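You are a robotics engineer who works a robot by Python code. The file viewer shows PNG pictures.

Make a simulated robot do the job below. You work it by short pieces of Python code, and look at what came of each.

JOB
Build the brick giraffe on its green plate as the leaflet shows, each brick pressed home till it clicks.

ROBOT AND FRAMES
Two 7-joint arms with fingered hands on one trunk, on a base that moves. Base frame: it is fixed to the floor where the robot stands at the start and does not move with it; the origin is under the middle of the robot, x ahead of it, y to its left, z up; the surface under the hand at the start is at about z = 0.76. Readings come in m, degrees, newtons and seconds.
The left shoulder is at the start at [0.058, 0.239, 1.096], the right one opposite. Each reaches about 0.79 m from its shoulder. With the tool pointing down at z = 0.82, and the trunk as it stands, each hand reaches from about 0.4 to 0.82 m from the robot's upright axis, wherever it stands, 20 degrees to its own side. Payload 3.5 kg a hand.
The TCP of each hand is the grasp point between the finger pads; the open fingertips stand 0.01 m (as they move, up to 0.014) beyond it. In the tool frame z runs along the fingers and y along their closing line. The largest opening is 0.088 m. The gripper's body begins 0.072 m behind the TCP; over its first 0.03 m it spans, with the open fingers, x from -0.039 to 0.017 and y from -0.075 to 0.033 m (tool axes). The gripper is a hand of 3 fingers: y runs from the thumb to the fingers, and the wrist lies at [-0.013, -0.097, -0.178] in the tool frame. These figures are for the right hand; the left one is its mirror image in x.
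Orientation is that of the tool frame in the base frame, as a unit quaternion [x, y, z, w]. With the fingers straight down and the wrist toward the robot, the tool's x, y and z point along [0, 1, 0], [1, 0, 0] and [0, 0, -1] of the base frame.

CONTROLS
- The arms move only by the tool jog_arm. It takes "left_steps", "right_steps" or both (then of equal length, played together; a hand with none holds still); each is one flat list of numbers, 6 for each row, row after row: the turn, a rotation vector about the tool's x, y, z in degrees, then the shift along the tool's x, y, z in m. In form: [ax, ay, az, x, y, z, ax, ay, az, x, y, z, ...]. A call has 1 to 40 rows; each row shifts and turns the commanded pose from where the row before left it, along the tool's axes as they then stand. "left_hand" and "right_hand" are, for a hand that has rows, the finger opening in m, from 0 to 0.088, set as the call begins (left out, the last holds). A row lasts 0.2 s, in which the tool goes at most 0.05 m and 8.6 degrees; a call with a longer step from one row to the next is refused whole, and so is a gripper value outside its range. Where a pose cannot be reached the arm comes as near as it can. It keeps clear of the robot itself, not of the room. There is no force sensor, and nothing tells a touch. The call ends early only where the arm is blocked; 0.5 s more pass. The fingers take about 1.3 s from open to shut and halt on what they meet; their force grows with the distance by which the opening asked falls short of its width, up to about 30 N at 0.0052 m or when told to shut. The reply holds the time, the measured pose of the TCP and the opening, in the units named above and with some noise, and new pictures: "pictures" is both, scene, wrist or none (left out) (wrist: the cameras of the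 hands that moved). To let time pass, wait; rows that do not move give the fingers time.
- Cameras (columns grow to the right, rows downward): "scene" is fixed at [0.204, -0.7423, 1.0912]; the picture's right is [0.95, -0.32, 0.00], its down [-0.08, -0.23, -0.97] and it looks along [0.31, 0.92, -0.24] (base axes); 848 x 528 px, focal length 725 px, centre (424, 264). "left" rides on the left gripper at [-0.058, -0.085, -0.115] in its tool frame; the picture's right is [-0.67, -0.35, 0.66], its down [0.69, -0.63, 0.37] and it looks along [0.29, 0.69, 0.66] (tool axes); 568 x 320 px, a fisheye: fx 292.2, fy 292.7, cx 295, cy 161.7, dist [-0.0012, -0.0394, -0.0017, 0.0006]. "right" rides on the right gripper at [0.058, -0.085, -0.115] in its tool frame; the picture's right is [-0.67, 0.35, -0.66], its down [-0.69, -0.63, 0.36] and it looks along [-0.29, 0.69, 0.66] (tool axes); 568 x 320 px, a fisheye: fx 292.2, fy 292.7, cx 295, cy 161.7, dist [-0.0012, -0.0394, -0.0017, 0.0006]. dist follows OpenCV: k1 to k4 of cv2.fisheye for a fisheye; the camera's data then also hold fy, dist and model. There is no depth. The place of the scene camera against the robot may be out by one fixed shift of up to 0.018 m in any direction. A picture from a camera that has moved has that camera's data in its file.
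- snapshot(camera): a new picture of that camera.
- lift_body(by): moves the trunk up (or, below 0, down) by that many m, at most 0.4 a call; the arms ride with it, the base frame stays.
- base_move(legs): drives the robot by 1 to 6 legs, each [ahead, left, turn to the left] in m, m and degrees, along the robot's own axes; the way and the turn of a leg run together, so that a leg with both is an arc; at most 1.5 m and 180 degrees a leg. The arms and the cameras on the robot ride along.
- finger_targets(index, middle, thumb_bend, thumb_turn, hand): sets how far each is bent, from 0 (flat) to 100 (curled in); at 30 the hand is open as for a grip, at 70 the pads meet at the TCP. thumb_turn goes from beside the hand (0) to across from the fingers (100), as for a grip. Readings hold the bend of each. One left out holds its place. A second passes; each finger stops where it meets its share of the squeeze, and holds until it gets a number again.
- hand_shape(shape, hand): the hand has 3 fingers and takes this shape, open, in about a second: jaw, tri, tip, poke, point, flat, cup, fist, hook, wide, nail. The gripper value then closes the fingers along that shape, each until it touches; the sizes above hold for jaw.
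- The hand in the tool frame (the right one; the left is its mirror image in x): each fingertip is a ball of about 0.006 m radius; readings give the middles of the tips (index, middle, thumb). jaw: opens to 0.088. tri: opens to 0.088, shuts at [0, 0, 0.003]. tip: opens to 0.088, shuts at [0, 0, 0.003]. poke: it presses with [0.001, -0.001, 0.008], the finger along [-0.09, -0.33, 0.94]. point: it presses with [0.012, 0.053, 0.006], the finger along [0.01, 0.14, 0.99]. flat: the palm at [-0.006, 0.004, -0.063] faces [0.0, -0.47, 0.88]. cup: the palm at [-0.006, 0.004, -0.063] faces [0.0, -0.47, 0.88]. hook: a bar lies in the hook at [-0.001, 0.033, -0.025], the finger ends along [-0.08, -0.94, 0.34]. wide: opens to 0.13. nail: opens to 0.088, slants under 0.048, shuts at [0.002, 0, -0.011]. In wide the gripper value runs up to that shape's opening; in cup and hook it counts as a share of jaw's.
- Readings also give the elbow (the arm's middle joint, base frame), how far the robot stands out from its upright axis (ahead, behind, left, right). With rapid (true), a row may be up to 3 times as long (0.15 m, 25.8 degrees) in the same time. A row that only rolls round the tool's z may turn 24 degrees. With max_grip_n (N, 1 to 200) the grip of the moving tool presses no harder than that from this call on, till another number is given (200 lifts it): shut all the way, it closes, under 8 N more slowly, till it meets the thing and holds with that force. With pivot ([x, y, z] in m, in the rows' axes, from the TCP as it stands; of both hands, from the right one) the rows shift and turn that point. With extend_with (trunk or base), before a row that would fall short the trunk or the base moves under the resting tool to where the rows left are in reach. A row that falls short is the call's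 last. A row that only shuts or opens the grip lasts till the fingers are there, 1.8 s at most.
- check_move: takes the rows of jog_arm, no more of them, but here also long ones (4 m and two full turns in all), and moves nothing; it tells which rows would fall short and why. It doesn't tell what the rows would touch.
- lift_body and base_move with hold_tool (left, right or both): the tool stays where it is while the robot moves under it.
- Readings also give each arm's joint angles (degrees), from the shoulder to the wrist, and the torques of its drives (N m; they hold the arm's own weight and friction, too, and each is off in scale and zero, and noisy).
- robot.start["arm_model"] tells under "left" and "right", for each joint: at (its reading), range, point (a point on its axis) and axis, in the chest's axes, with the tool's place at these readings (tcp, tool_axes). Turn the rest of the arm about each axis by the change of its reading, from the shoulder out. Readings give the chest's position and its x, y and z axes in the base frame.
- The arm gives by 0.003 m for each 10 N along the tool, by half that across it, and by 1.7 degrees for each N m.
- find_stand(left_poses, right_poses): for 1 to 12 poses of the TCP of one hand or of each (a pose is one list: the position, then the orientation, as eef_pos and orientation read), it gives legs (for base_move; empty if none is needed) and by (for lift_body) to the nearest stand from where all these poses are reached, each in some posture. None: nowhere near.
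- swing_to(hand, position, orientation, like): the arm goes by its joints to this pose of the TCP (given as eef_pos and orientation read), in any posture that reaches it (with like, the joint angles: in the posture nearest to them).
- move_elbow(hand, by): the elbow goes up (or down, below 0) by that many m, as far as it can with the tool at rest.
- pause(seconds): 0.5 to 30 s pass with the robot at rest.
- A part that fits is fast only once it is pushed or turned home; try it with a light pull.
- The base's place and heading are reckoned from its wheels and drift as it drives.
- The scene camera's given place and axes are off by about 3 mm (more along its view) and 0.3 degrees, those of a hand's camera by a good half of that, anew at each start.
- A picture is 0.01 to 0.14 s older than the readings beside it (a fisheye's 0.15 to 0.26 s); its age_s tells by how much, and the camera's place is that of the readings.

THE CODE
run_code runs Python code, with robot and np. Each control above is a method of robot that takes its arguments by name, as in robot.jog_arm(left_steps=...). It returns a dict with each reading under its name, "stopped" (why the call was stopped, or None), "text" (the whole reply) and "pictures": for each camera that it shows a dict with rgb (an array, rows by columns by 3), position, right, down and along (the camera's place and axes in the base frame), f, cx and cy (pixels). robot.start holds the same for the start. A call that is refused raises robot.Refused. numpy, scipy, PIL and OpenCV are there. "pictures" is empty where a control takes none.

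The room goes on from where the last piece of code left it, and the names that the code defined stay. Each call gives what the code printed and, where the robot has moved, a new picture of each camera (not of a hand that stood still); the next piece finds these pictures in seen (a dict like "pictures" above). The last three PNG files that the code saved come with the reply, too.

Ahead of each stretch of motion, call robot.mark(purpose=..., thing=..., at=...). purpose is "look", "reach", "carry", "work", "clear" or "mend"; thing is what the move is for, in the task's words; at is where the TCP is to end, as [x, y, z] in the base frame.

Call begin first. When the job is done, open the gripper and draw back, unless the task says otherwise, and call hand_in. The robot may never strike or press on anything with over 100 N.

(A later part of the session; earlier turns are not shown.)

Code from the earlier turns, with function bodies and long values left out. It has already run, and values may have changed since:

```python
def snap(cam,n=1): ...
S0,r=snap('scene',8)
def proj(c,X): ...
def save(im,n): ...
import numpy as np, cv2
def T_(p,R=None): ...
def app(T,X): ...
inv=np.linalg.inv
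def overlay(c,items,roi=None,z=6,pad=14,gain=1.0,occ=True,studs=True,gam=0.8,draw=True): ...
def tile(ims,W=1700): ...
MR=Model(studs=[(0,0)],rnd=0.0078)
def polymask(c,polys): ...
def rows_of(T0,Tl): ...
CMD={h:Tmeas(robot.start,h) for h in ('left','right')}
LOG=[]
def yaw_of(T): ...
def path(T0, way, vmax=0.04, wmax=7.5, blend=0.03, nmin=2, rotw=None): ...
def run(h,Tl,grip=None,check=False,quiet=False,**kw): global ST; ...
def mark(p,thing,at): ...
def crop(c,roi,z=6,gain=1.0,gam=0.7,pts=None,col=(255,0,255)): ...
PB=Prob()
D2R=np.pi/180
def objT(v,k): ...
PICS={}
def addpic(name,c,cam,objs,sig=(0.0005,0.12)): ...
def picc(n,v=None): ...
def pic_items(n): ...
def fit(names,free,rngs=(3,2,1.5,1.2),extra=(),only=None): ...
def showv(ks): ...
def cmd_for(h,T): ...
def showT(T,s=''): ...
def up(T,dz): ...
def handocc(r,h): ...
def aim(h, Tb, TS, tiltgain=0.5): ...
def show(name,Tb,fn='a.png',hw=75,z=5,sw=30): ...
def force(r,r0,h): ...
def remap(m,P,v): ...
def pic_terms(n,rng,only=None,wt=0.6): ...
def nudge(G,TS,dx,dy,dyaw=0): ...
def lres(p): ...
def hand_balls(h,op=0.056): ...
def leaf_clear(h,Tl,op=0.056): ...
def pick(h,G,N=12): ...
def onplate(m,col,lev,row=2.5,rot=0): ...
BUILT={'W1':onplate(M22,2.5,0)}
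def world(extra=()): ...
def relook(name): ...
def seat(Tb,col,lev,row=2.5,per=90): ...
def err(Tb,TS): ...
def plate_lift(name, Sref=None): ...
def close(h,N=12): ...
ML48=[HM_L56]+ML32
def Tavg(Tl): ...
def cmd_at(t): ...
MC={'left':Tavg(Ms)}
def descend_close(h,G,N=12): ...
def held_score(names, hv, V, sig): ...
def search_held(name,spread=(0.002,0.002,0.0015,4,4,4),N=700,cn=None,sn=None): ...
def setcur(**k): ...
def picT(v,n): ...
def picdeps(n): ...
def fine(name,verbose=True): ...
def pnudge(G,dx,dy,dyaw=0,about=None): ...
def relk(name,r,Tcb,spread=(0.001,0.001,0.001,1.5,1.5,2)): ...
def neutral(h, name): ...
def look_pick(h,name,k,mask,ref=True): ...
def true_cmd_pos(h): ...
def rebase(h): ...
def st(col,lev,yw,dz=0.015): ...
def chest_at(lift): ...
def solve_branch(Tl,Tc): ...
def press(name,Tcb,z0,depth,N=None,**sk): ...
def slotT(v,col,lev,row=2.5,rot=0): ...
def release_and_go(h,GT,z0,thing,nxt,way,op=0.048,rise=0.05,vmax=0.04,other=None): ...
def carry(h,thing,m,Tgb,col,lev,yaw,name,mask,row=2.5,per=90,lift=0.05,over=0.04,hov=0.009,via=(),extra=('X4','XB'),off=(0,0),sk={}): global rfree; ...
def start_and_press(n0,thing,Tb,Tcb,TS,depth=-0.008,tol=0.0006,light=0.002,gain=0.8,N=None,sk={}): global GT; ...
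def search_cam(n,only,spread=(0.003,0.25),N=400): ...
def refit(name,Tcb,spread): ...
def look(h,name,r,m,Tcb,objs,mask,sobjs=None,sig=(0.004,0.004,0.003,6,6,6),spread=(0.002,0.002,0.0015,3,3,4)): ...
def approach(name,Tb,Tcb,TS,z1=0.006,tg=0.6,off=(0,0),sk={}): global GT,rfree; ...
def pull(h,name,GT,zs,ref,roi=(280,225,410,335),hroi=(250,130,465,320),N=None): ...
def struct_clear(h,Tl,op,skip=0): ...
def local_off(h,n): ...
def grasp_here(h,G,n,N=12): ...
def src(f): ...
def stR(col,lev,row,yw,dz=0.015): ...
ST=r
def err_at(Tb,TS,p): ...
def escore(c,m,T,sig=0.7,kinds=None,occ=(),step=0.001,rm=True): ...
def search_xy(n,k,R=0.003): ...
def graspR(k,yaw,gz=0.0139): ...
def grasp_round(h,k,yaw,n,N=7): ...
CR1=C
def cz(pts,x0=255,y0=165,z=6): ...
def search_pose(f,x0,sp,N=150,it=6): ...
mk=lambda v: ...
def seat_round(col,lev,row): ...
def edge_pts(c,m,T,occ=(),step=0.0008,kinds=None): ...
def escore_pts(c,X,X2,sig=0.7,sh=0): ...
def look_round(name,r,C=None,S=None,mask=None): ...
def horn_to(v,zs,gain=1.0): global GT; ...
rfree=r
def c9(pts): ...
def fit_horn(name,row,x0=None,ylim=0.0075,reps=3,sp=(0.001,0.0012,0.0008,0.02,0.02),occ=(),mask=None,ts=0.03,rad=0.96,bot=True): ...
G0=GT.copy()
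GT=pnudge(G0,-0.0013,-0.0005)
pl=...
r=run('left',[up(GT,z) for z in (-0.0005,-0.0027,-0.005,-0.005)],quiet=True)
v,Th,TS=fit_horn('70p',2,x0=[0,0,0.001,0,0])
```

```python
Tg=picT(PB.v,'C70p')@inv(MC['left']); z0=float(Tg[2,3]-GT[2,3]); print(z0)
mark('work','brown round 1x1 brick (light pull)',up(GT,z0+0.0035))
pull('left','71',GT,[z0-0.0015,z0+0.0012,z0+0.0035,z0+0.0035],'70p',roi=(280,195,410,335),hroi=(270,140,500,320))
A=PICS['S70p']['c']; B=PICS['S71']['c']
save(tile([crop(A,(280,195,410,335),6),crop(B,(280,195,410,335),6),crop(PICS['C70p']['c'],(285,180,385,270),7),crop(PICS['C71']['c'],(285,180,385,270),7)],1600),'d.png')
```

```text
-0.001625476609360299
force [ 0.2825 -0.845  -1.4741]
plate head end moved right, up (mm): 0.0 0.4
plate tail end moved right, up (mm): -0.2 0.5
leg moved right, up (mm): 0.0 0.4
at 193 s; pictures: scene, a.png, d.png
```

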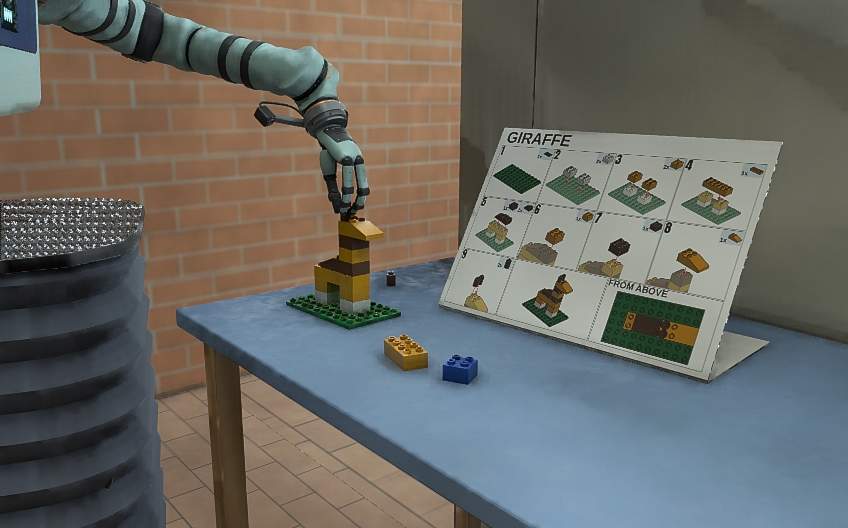

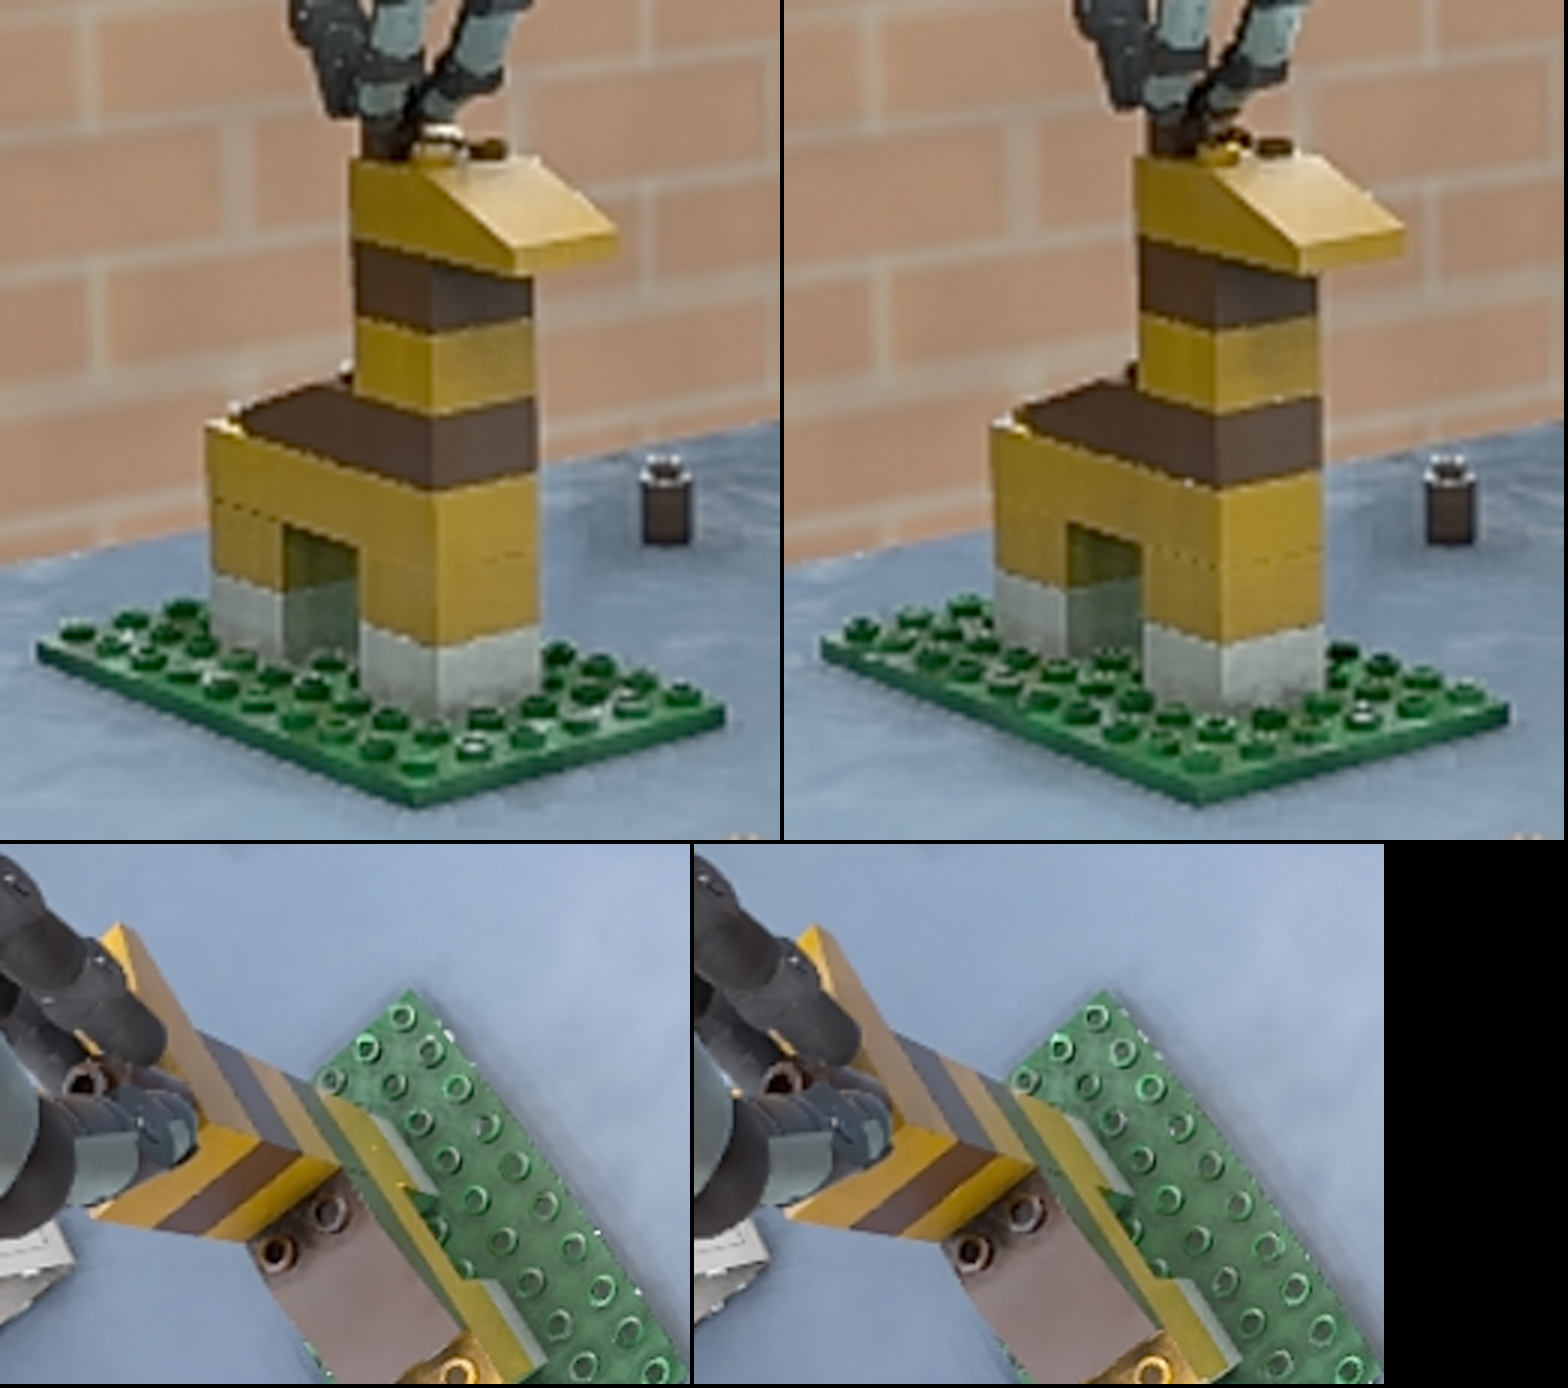

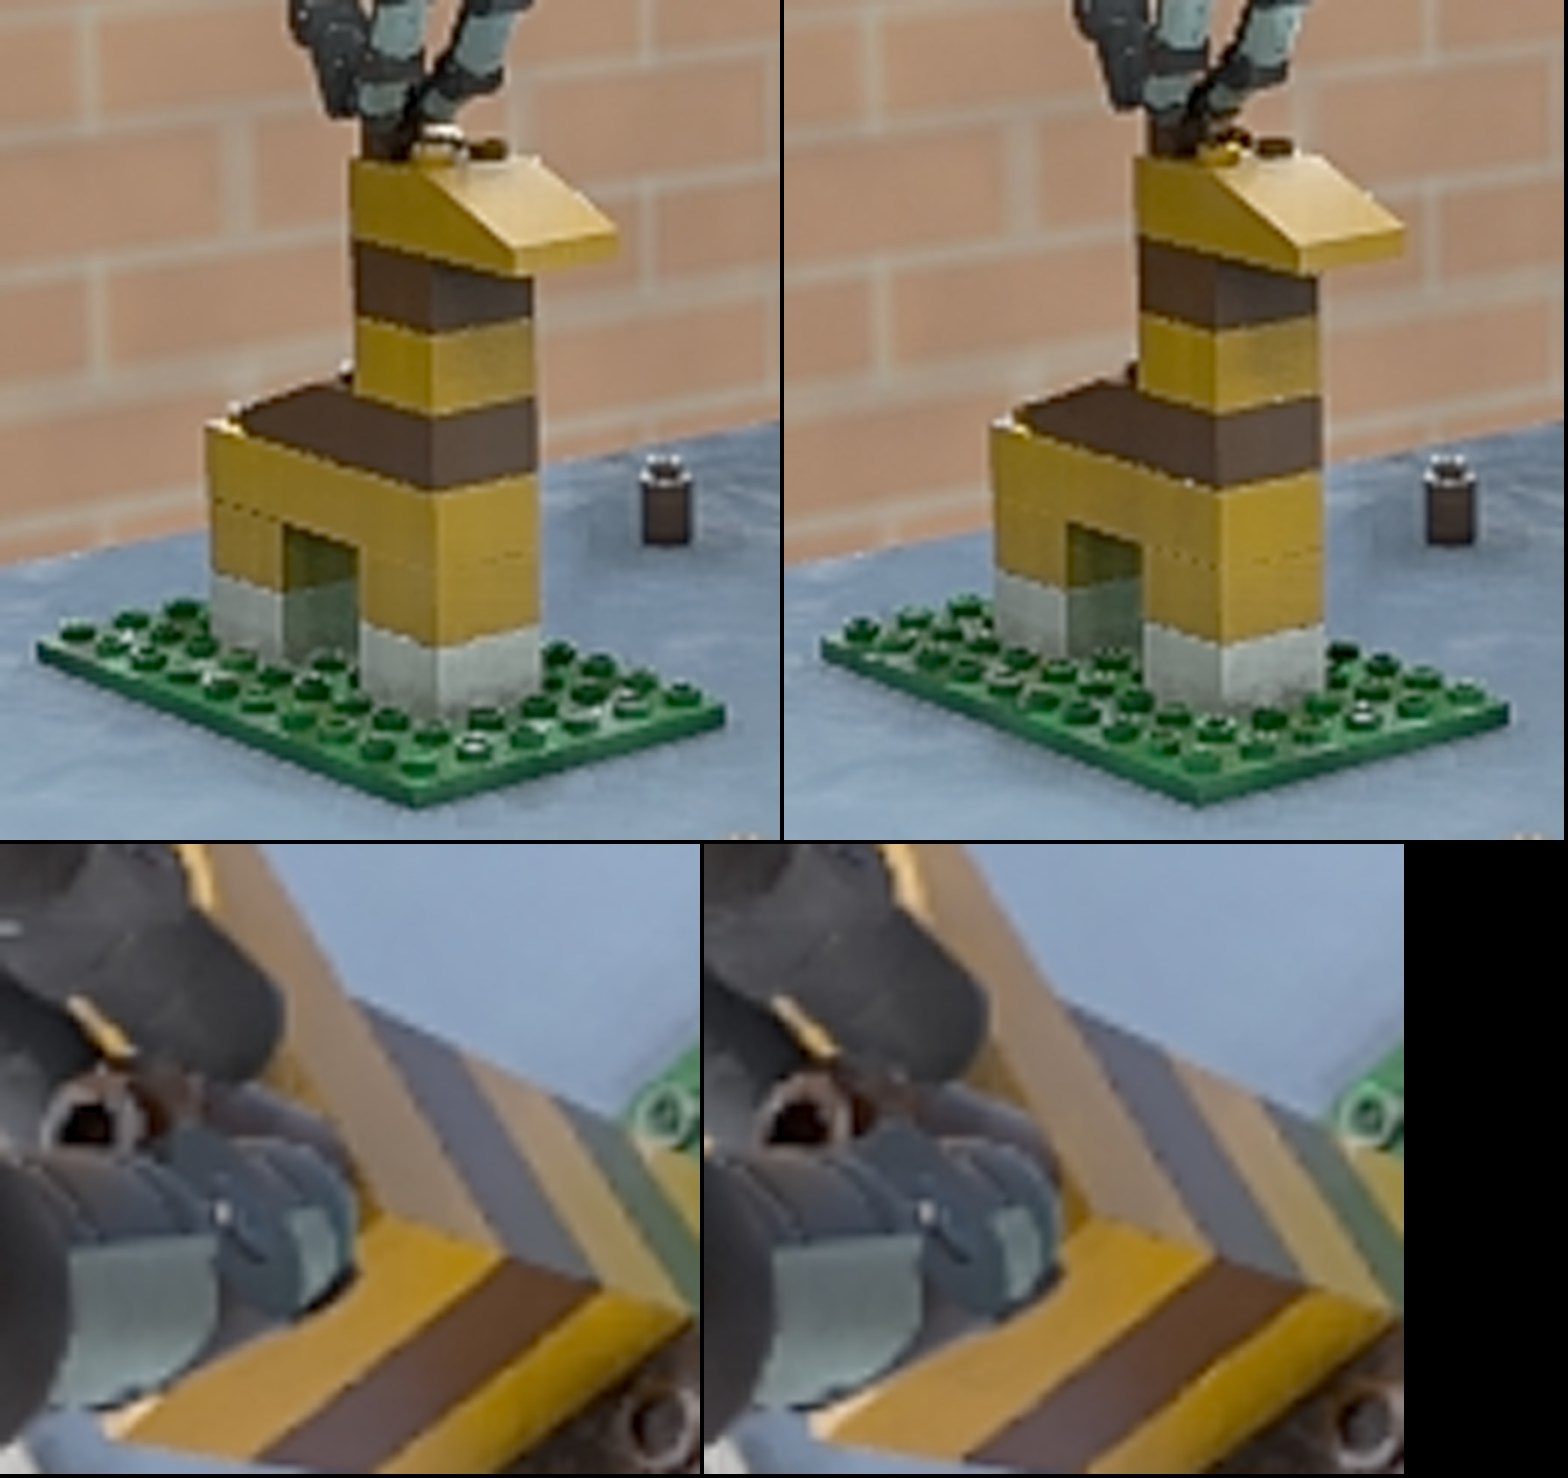

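```python
pull('left','72',GT,[z0+0.005,z0+0.005],'70p',roi=(280,195,410,335),hroi=(285,180,385,270))
A=PICS['S70p']['c']; B=PICS['S72']['c']
save(tile([crop(A,(280,195,410,335),6),crop(B,(280,195,410,335),6),crop(PICS['C70p']['c'],(285,180,385,270),7),crop(PICS['C72']['c'],(285,180,385,270),7)],1600),'a.png')
```

```text
force [-0.2909 -0.961  -1.3526]
plate head end moved right, up (mm): -3.8 0.5
plate tail end moved right, up (mm): -4.4 1.6
leg moved right, up (mm): -3.4 1.3
at 193 s; pictures: scene, a.png
```

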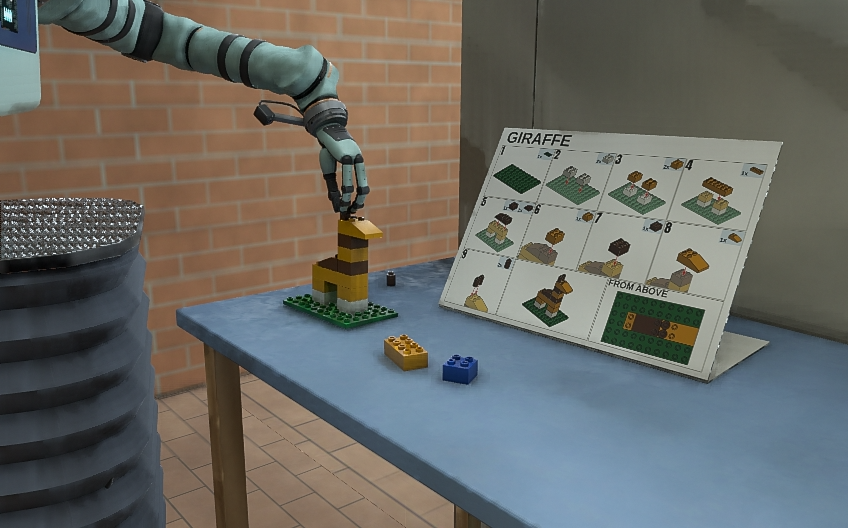

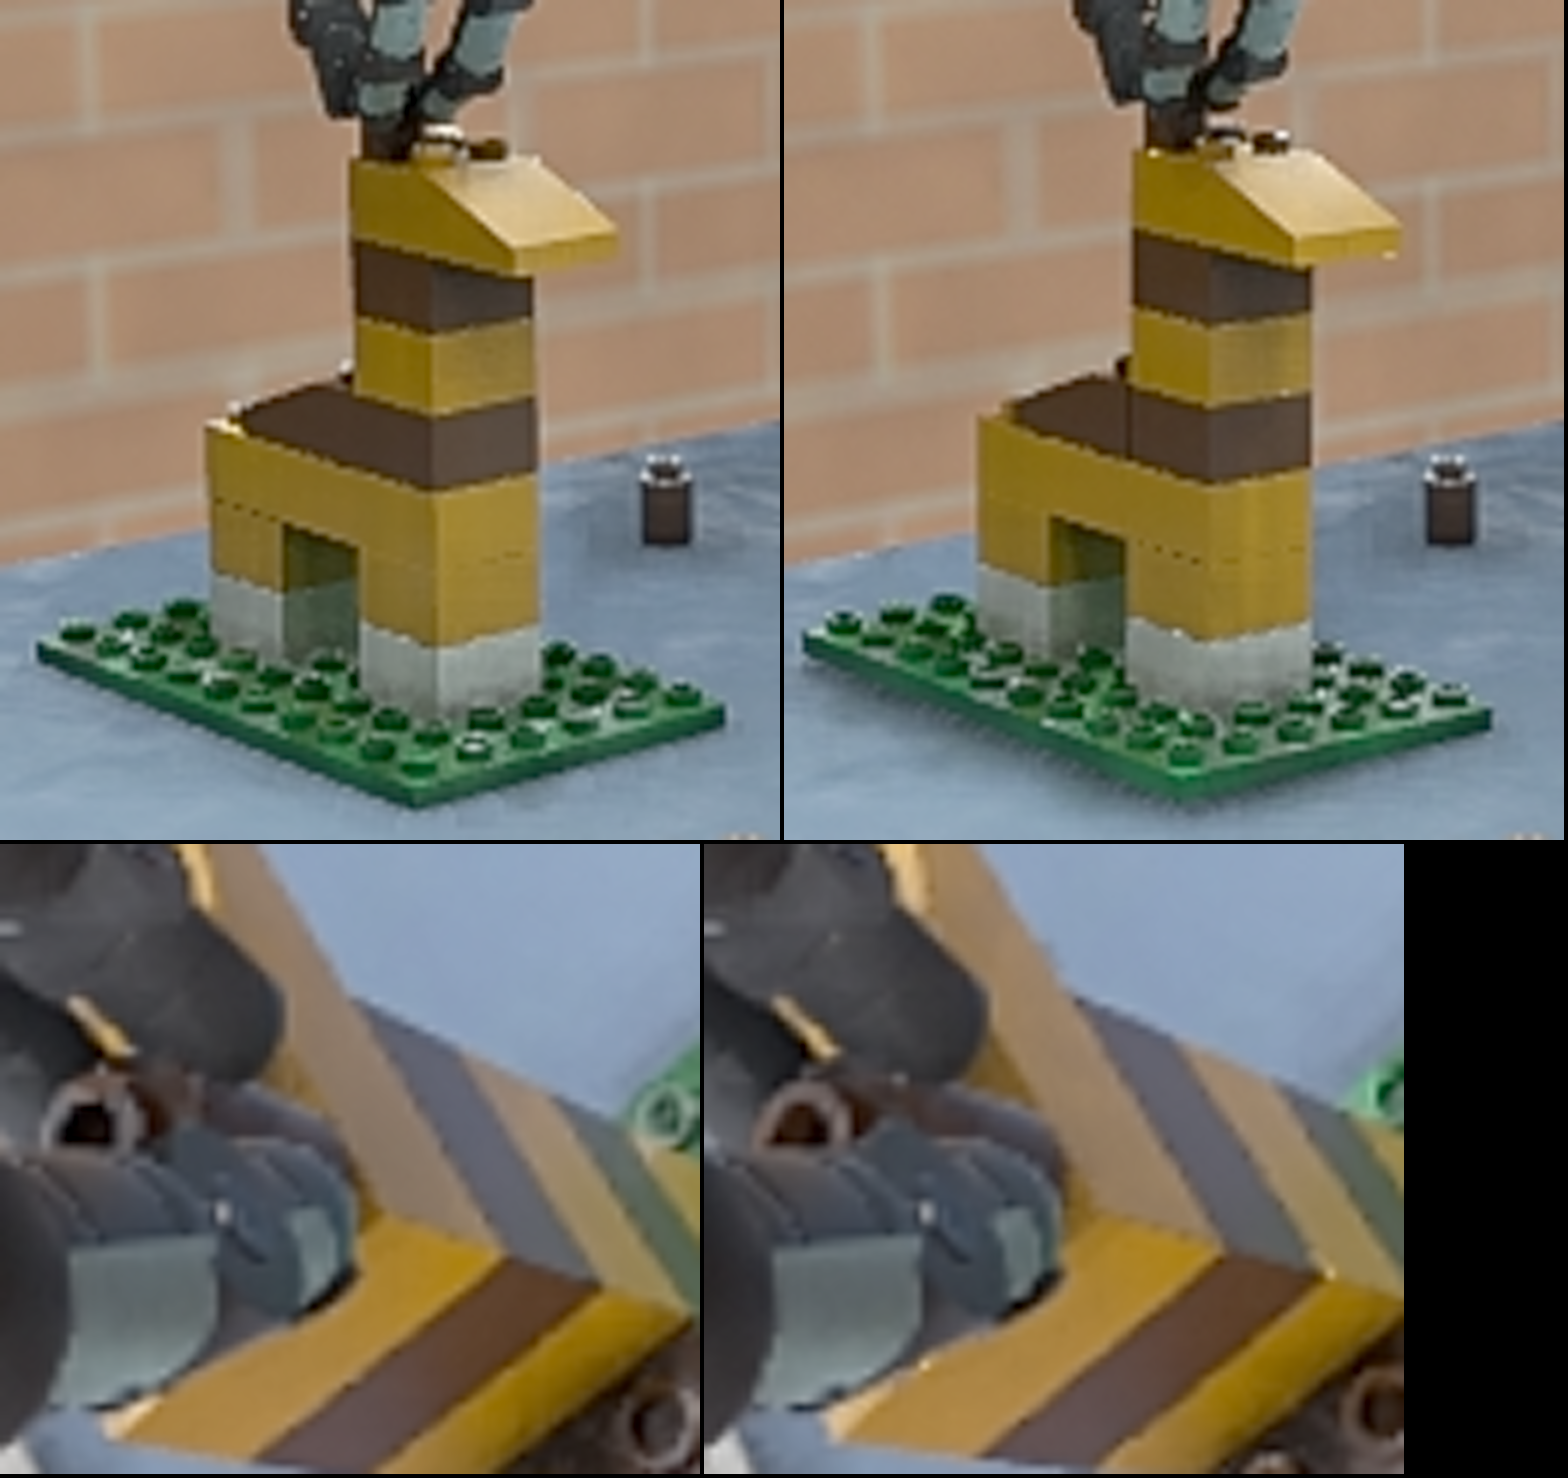

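```python
BUILT['Rb']=onplate(MR,6,7,row=2)
G1=pnudge(GT,0,-0.0035)
Gc=cmd_for('left',graspR('Ra',-42)); A=up(G1,0.042)
mid=Tavg([A,up(Gc,0.10)]); mid[2,3]=0.93
way=[mid,up(Gc,0.06),up(Gc,0.022)]
pl=path(up(G1,z0+0.0012),[A]+way,blend=0.02,vmax=0.04)
print(len(pl),leaf_clear('left',pl,0.048),[float(struct_clear('left',[T],0.048)) for T in pl])
ck=robot.check_move(left_steps=rows_of(CMD['left'],pl+[Gc]))['text'][:100]; print(ck); assert 'every row' in ck
mark('clear','brown round 1x1 brick (horn)',up(G1,0.042))
run('left',[up(pnudge(GT,0,-0.0017),z0+0.003),up(G1,z0+0.0012)],quiet=True)
GT=G1; mark('reach','second brown round 1x1 brick (horn)',way[-1])
pl=[CMD['left']]*2+pl+[pl[-1]]; r=run('left',pl,grip=0.048)
def look_horn(name,k):
    C,_=snap('left',5); S,_=snap('scene',3); C['mask']=polymask(C,ML48[:1]); n='C'+name; S['mask']=S0['mask']
    so=world([k]); so['F']=handocc(ST,'left'); addpic('S'+name,S,'scene',so)
    PB.add('PL',PB.v['PL'],[0.004,0.004,2*D2R]); fit(['S'+name],['PL'],(4,3,2,1.5,1.2),only=list(world())); showv(['PL'])
    addpic(n,C,'left',world([k]),sig=(0.0012,0.12)); return n
n=look_horn('73','Ra')
save(tile([overlay(picc('S73'),pic_items('S73'),roi=(275,195,415,335),z=6,studs=False),crop(picc('S73'),(325,195,390,260),12),overlay(picc(n),pic_items(n),roi=(240,0,568,300),z=3)],1700),'a.png')
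```

```text
11 0.087 [0.0068, 0.0186, 0.0227, 0.0256, 0.0448, 0.0693, 0.0923, 0.1092, 0.1125, 0.1, 0.096]
every row is in reach
left fingertips at the last pose, as now bent (base frame): [[0.537, 0.392, 0.
left t=198.1 stopped=None pos=[0.5366 0.4    0.8008] yaw=-41.84 tilt=[-0.21 -0.09] meas-cmd=[-0.9  1.3  2.6]mm grip=0.0469
   q [39.5, 57.1, -48.0, 57.5, 120.8, -50.8, -44.8] elbow [0.2063, 0.4603, 1.0923] tq [10.86, 10.99, 4.66, 1.73, 0.22, 0.27, 0.04]
PL [0.4244 0.2837] -64.92
at 198 s; pictures: scene, left, a.png
```

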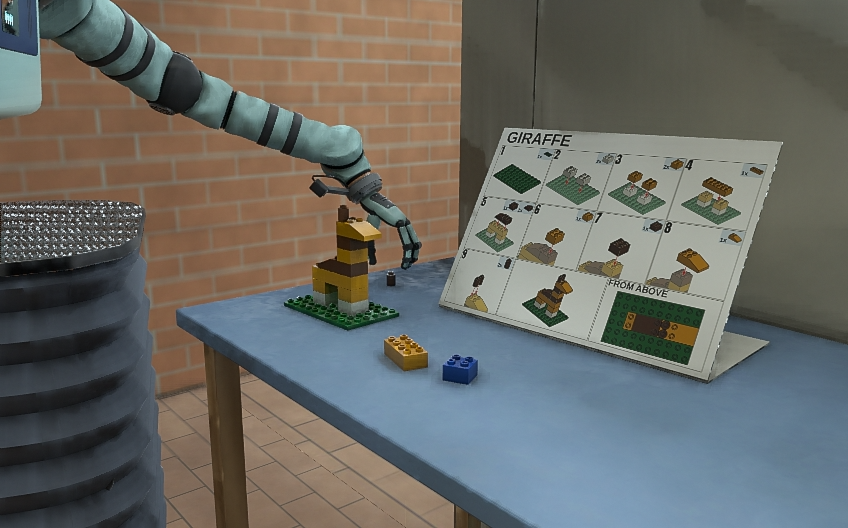

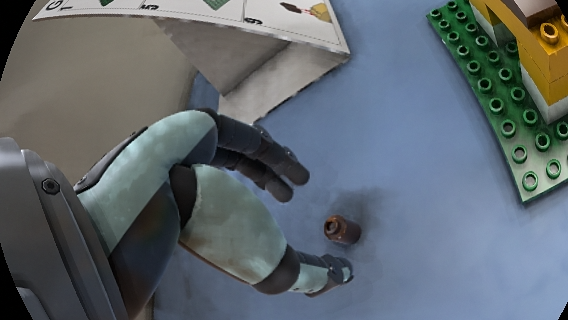

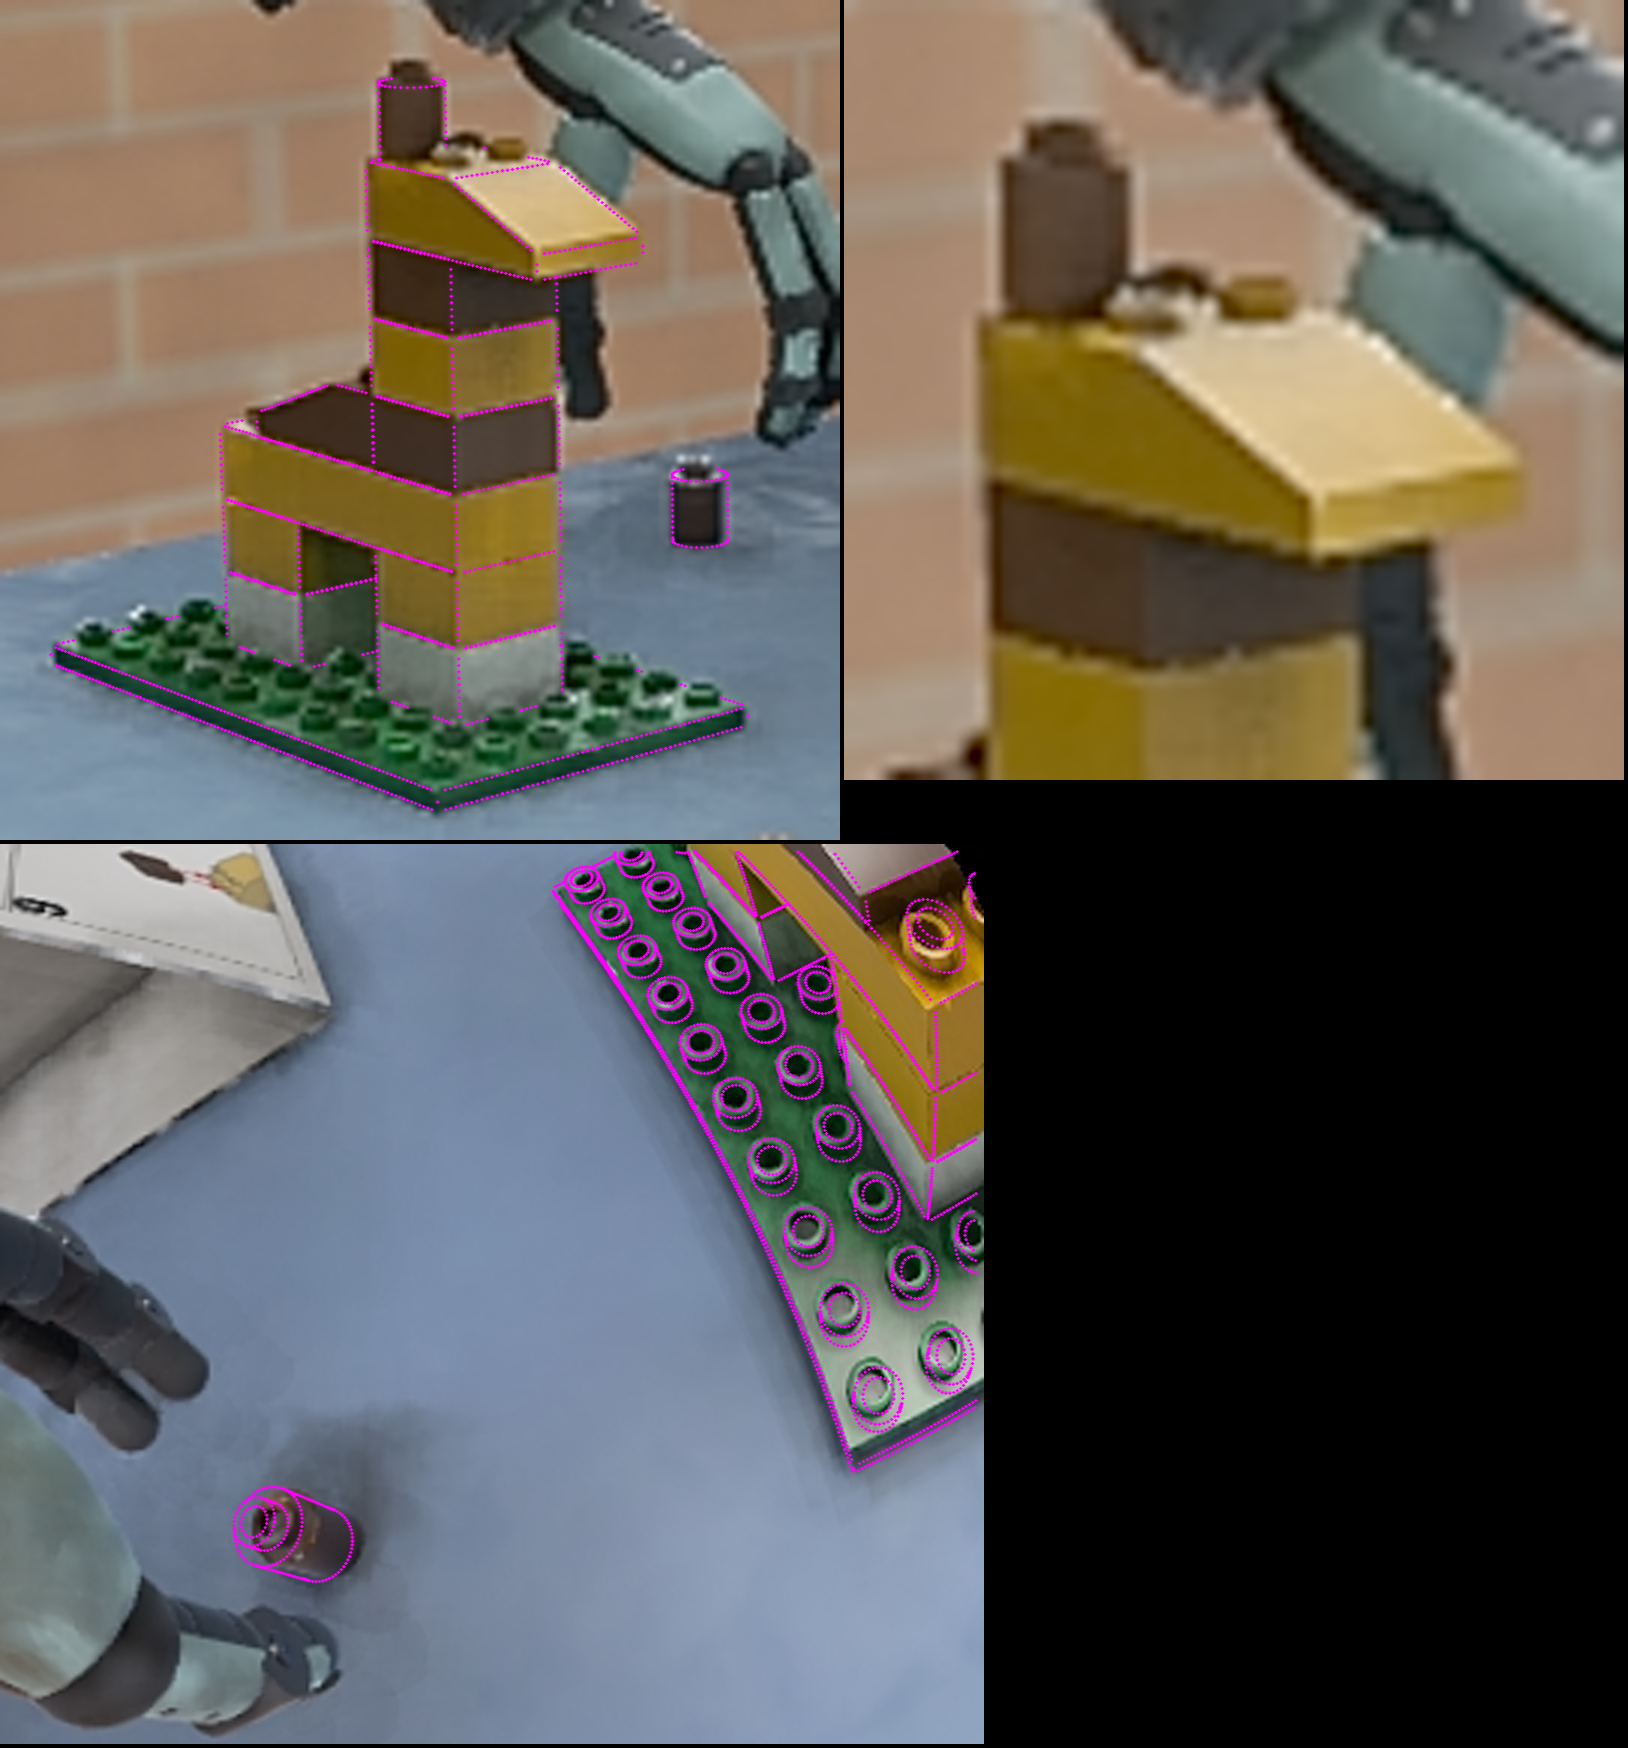

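```python
print(n, ST['clock'], CMD['left'][:3,3], yaw_of(CMD['left']))
ks=list(world())
search_cam(n,ks); PB.add('PL',PB.v['PL'],[0.0015,0.0015,1*D2R])
fit([n,'S73'],['p'+n,'PL'],(2,1.5,1.2,1.0),only=ks); showv(['p'+n,'PL'])
search_xy(n,'Ra',R=0.005)
Tg=picT(PB.v,n)@inv(MC['left']); print('true-cmd mm',((Tg[:3,3]-CMD['left'][:3,3])*1000).round(1)); showT(inv(Tg)@objT(PB.v,'Ra'),'brick in tool'); print(local_off('left',n),PB.v['Ra'])
save(tile([overlay(picc(n),pic_items(n),roi=(305,195,380,265),z=9),overlay(picc(n),pic_items(n),roi=(410,0,568,215),z=4),overlay(picc('S73'),pic_items('S73'),roi=(375,260,405,295),z=12,studs=False)],1750),'a.png')
```

```text
C73 198.1 [0.5375 0.3987 0.7982] -42.0
cam score 3.82 -> 4.81
pC73 [-1.58  0.3  -2.63] [ 0.06 -0.02 -0.04]
PL [0.4244 0.2829] -65.29
score 2.6882278795818872 -> (np.float64(3.600134183163895), np.float64(-0.0019999999999999987), np.float64(0.00030000000000000225))
true-cmd mm [-1.7  2.9  3.1]
brick in tool [-0.27  1.44 40.15] [168.44 -62.38  -0.27]
[-0.0017  0.0029  0.0028] [0.5364 0.4004 7.8279]
at 198 s; pictures: a.png
```

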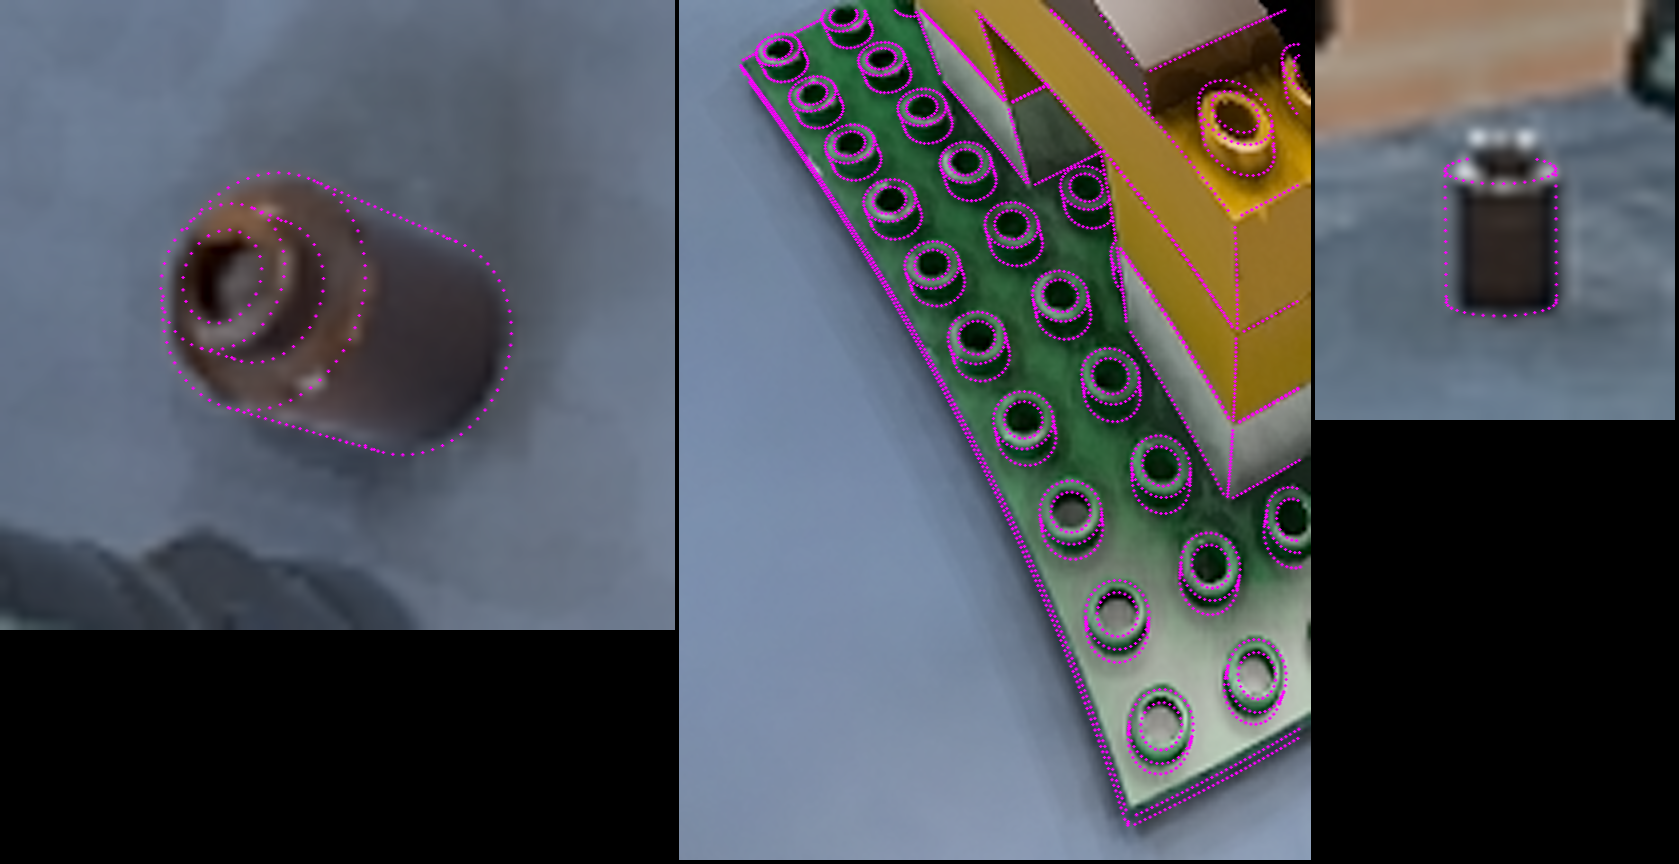

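```python
def ball_pts(c,p,r):
    d=p-c['position']; d/=np.linalg.norm(d); a=np.cross(d,[0,0,1]); a/=np.linalg.norm(a); b=np.cross(d,a); t=np.linspace(0,2*np.pi,28,endpoint=False)
    return proj(c,p+r*(np.outer(np.cos(t),a)+np.outer(np.sin(t),b)))
ims=[]
for nm,tk in (('73',198.1),('53',146.6),('58',162.0)):
    s=picc('S'+nm); Tg_=picT(PB.v,'C'+nm)@inv(MC['left']); Tc_=[(C_,rr) for h_,C_,rr in LOG if abs(rr['clock']-tk)<0.06][0]
    ft=np.array([[-0.005,0.0295,0.003],[0.009,0.0297,0.003],[0,-0.031,0.003]]); P=app(Tc_[0],ft); u=proj(s,P.mean(0)).astype(int); roi=(u[0]-34,u[1]-16,u[0]+26,u[1]+30)
    pts=np.vstack([ball_pts(s,p,0.006) for p in P]); ims.append(crop(s,roi,13,gam=0.6,pts=pts)); print(nm,((Tg_[:3,3]-Tc_[0][:3,3])*1000).round(1),np.array(Tc_[1]['left_fingertips']).round(4).tolist())
save(tile(ims,1600),'a.png')
```

```text
73 [-1.7  2.9  3.1] [[-0.0052, 0.0299, 0.003], [0.0101, 0.0301, 0.0043], [0.0002, -0.031, 0.003]]
53 [ 0.6 -0.7  0.4] [[-0.005, 0.029, 0.0029], [0.0086, 0.0298, 0.0043], [-0.0003, -0.0307, 0.0018]]
58 [ 3.1 -1.3 -0.4] [[-0.005, 0.0289, 0.0029], [0.0083, 0.0295, 0.0025], [0.0003, -0.0308, 0.0029]]
at 198 s; pictures: a.png
```

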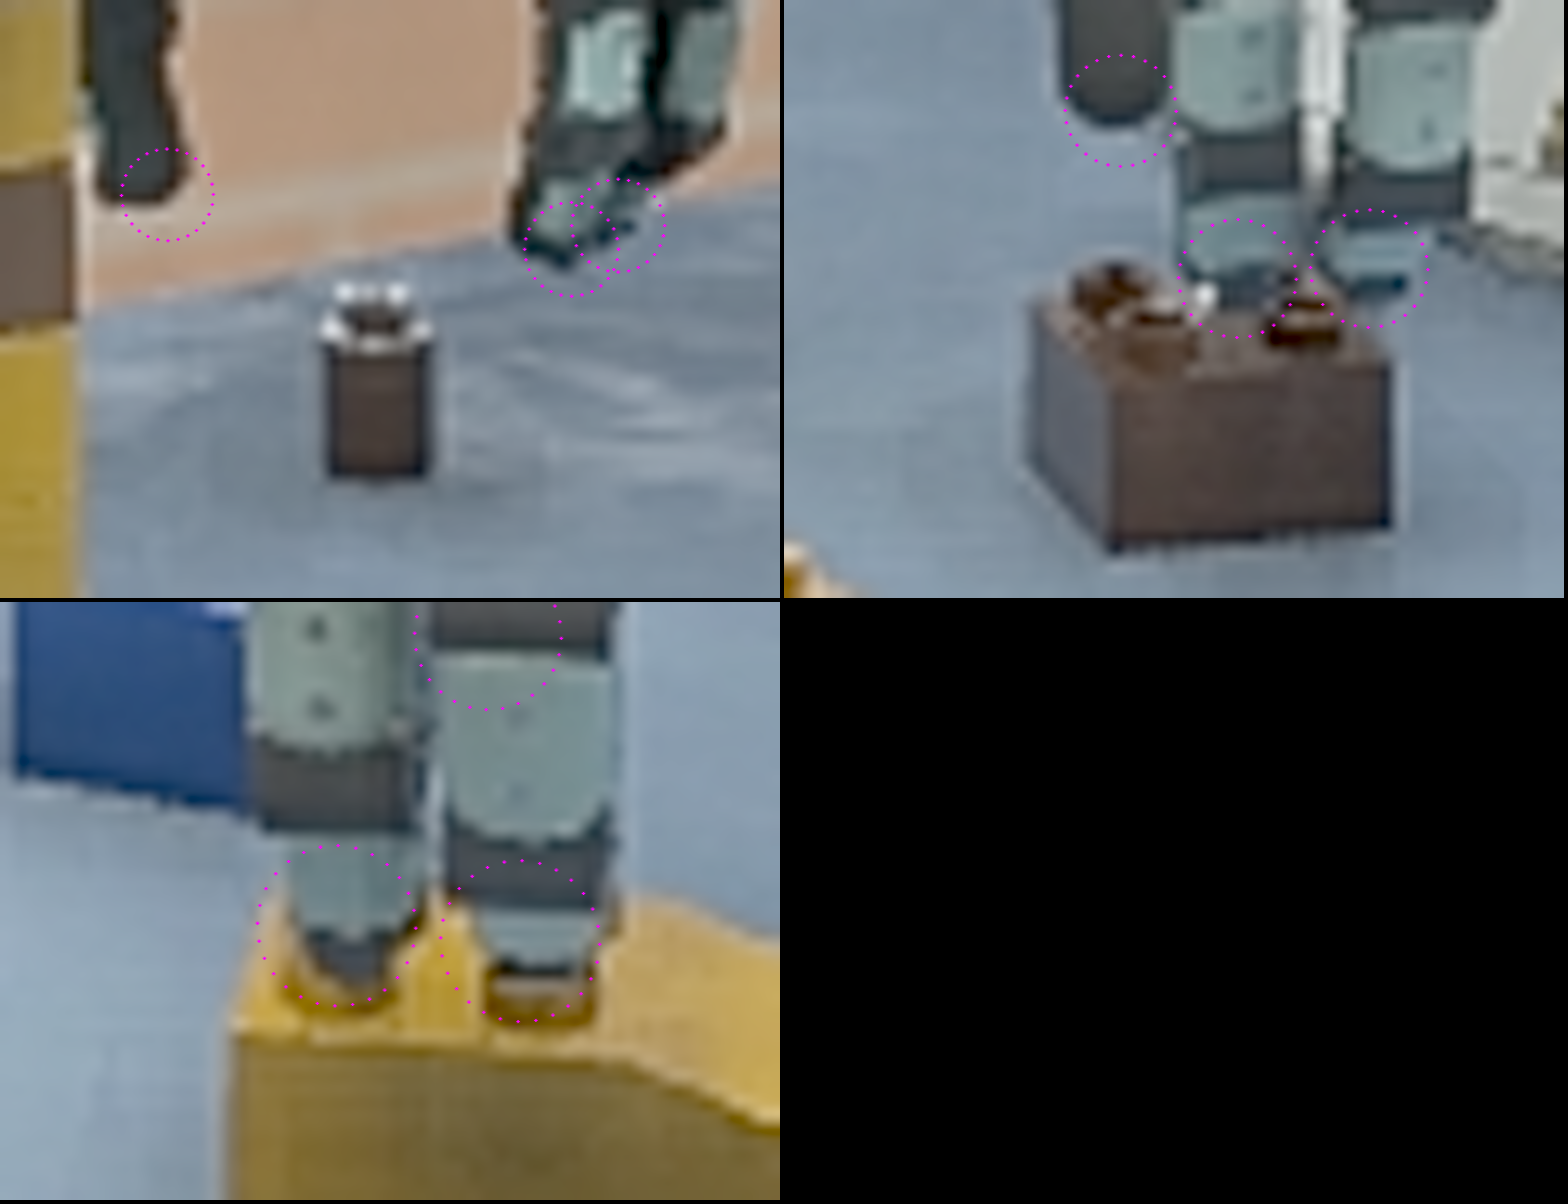

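```python
G=graspR('Ra',-42); mark('reach','second brown round 1x1 brick (horn)',G)
Gc=T_(G[:3,3]-np.array([-0.0017,0.0029,0.0015]),G[:3,:3]); print((Gc[:3,3]-CMD['left'][:3,3])*1000)
run('left',path(CMD['left'],[Gc],vmax=0.009),grip=0.03,quiet=True); r=close('left',7)
C,_=snap('left',5); S,_=snap('scene',3)
save(tile([crop(C,(285,190,365,260),9,gam=0.6),crop(CR1,(285,190,365,260),9,gam=0.6),crop(S,(365,250,420,295),13,gam=0.6)],1500),'a.png')
```

```text
[ -0.5  -2.9 -21.7]
left t=201.1 stopped=None pos=[0.5351 0.3969 0.7795] yaw=-41.84 tilt=[-0.15  0.06] meas-cmd=[-1.9  1.1  3. ]mm grip=0.0095
   q [38.9, 53.7, -47.1, 53.1, 120.7, -50.2, -48.5] elbow [0.2095, 0.4483, 1.0776] tq [10.52, 9.73, 4.7, 1.36, 0.28, 0.16, 0.01]
[[-0.0047, 0.0063, 0.0025], [0.0093, 0.0113, 0.0031], [0.0003, -0.0139, 0.003]]
at 201 s; pictures: scene, left, a.png
```

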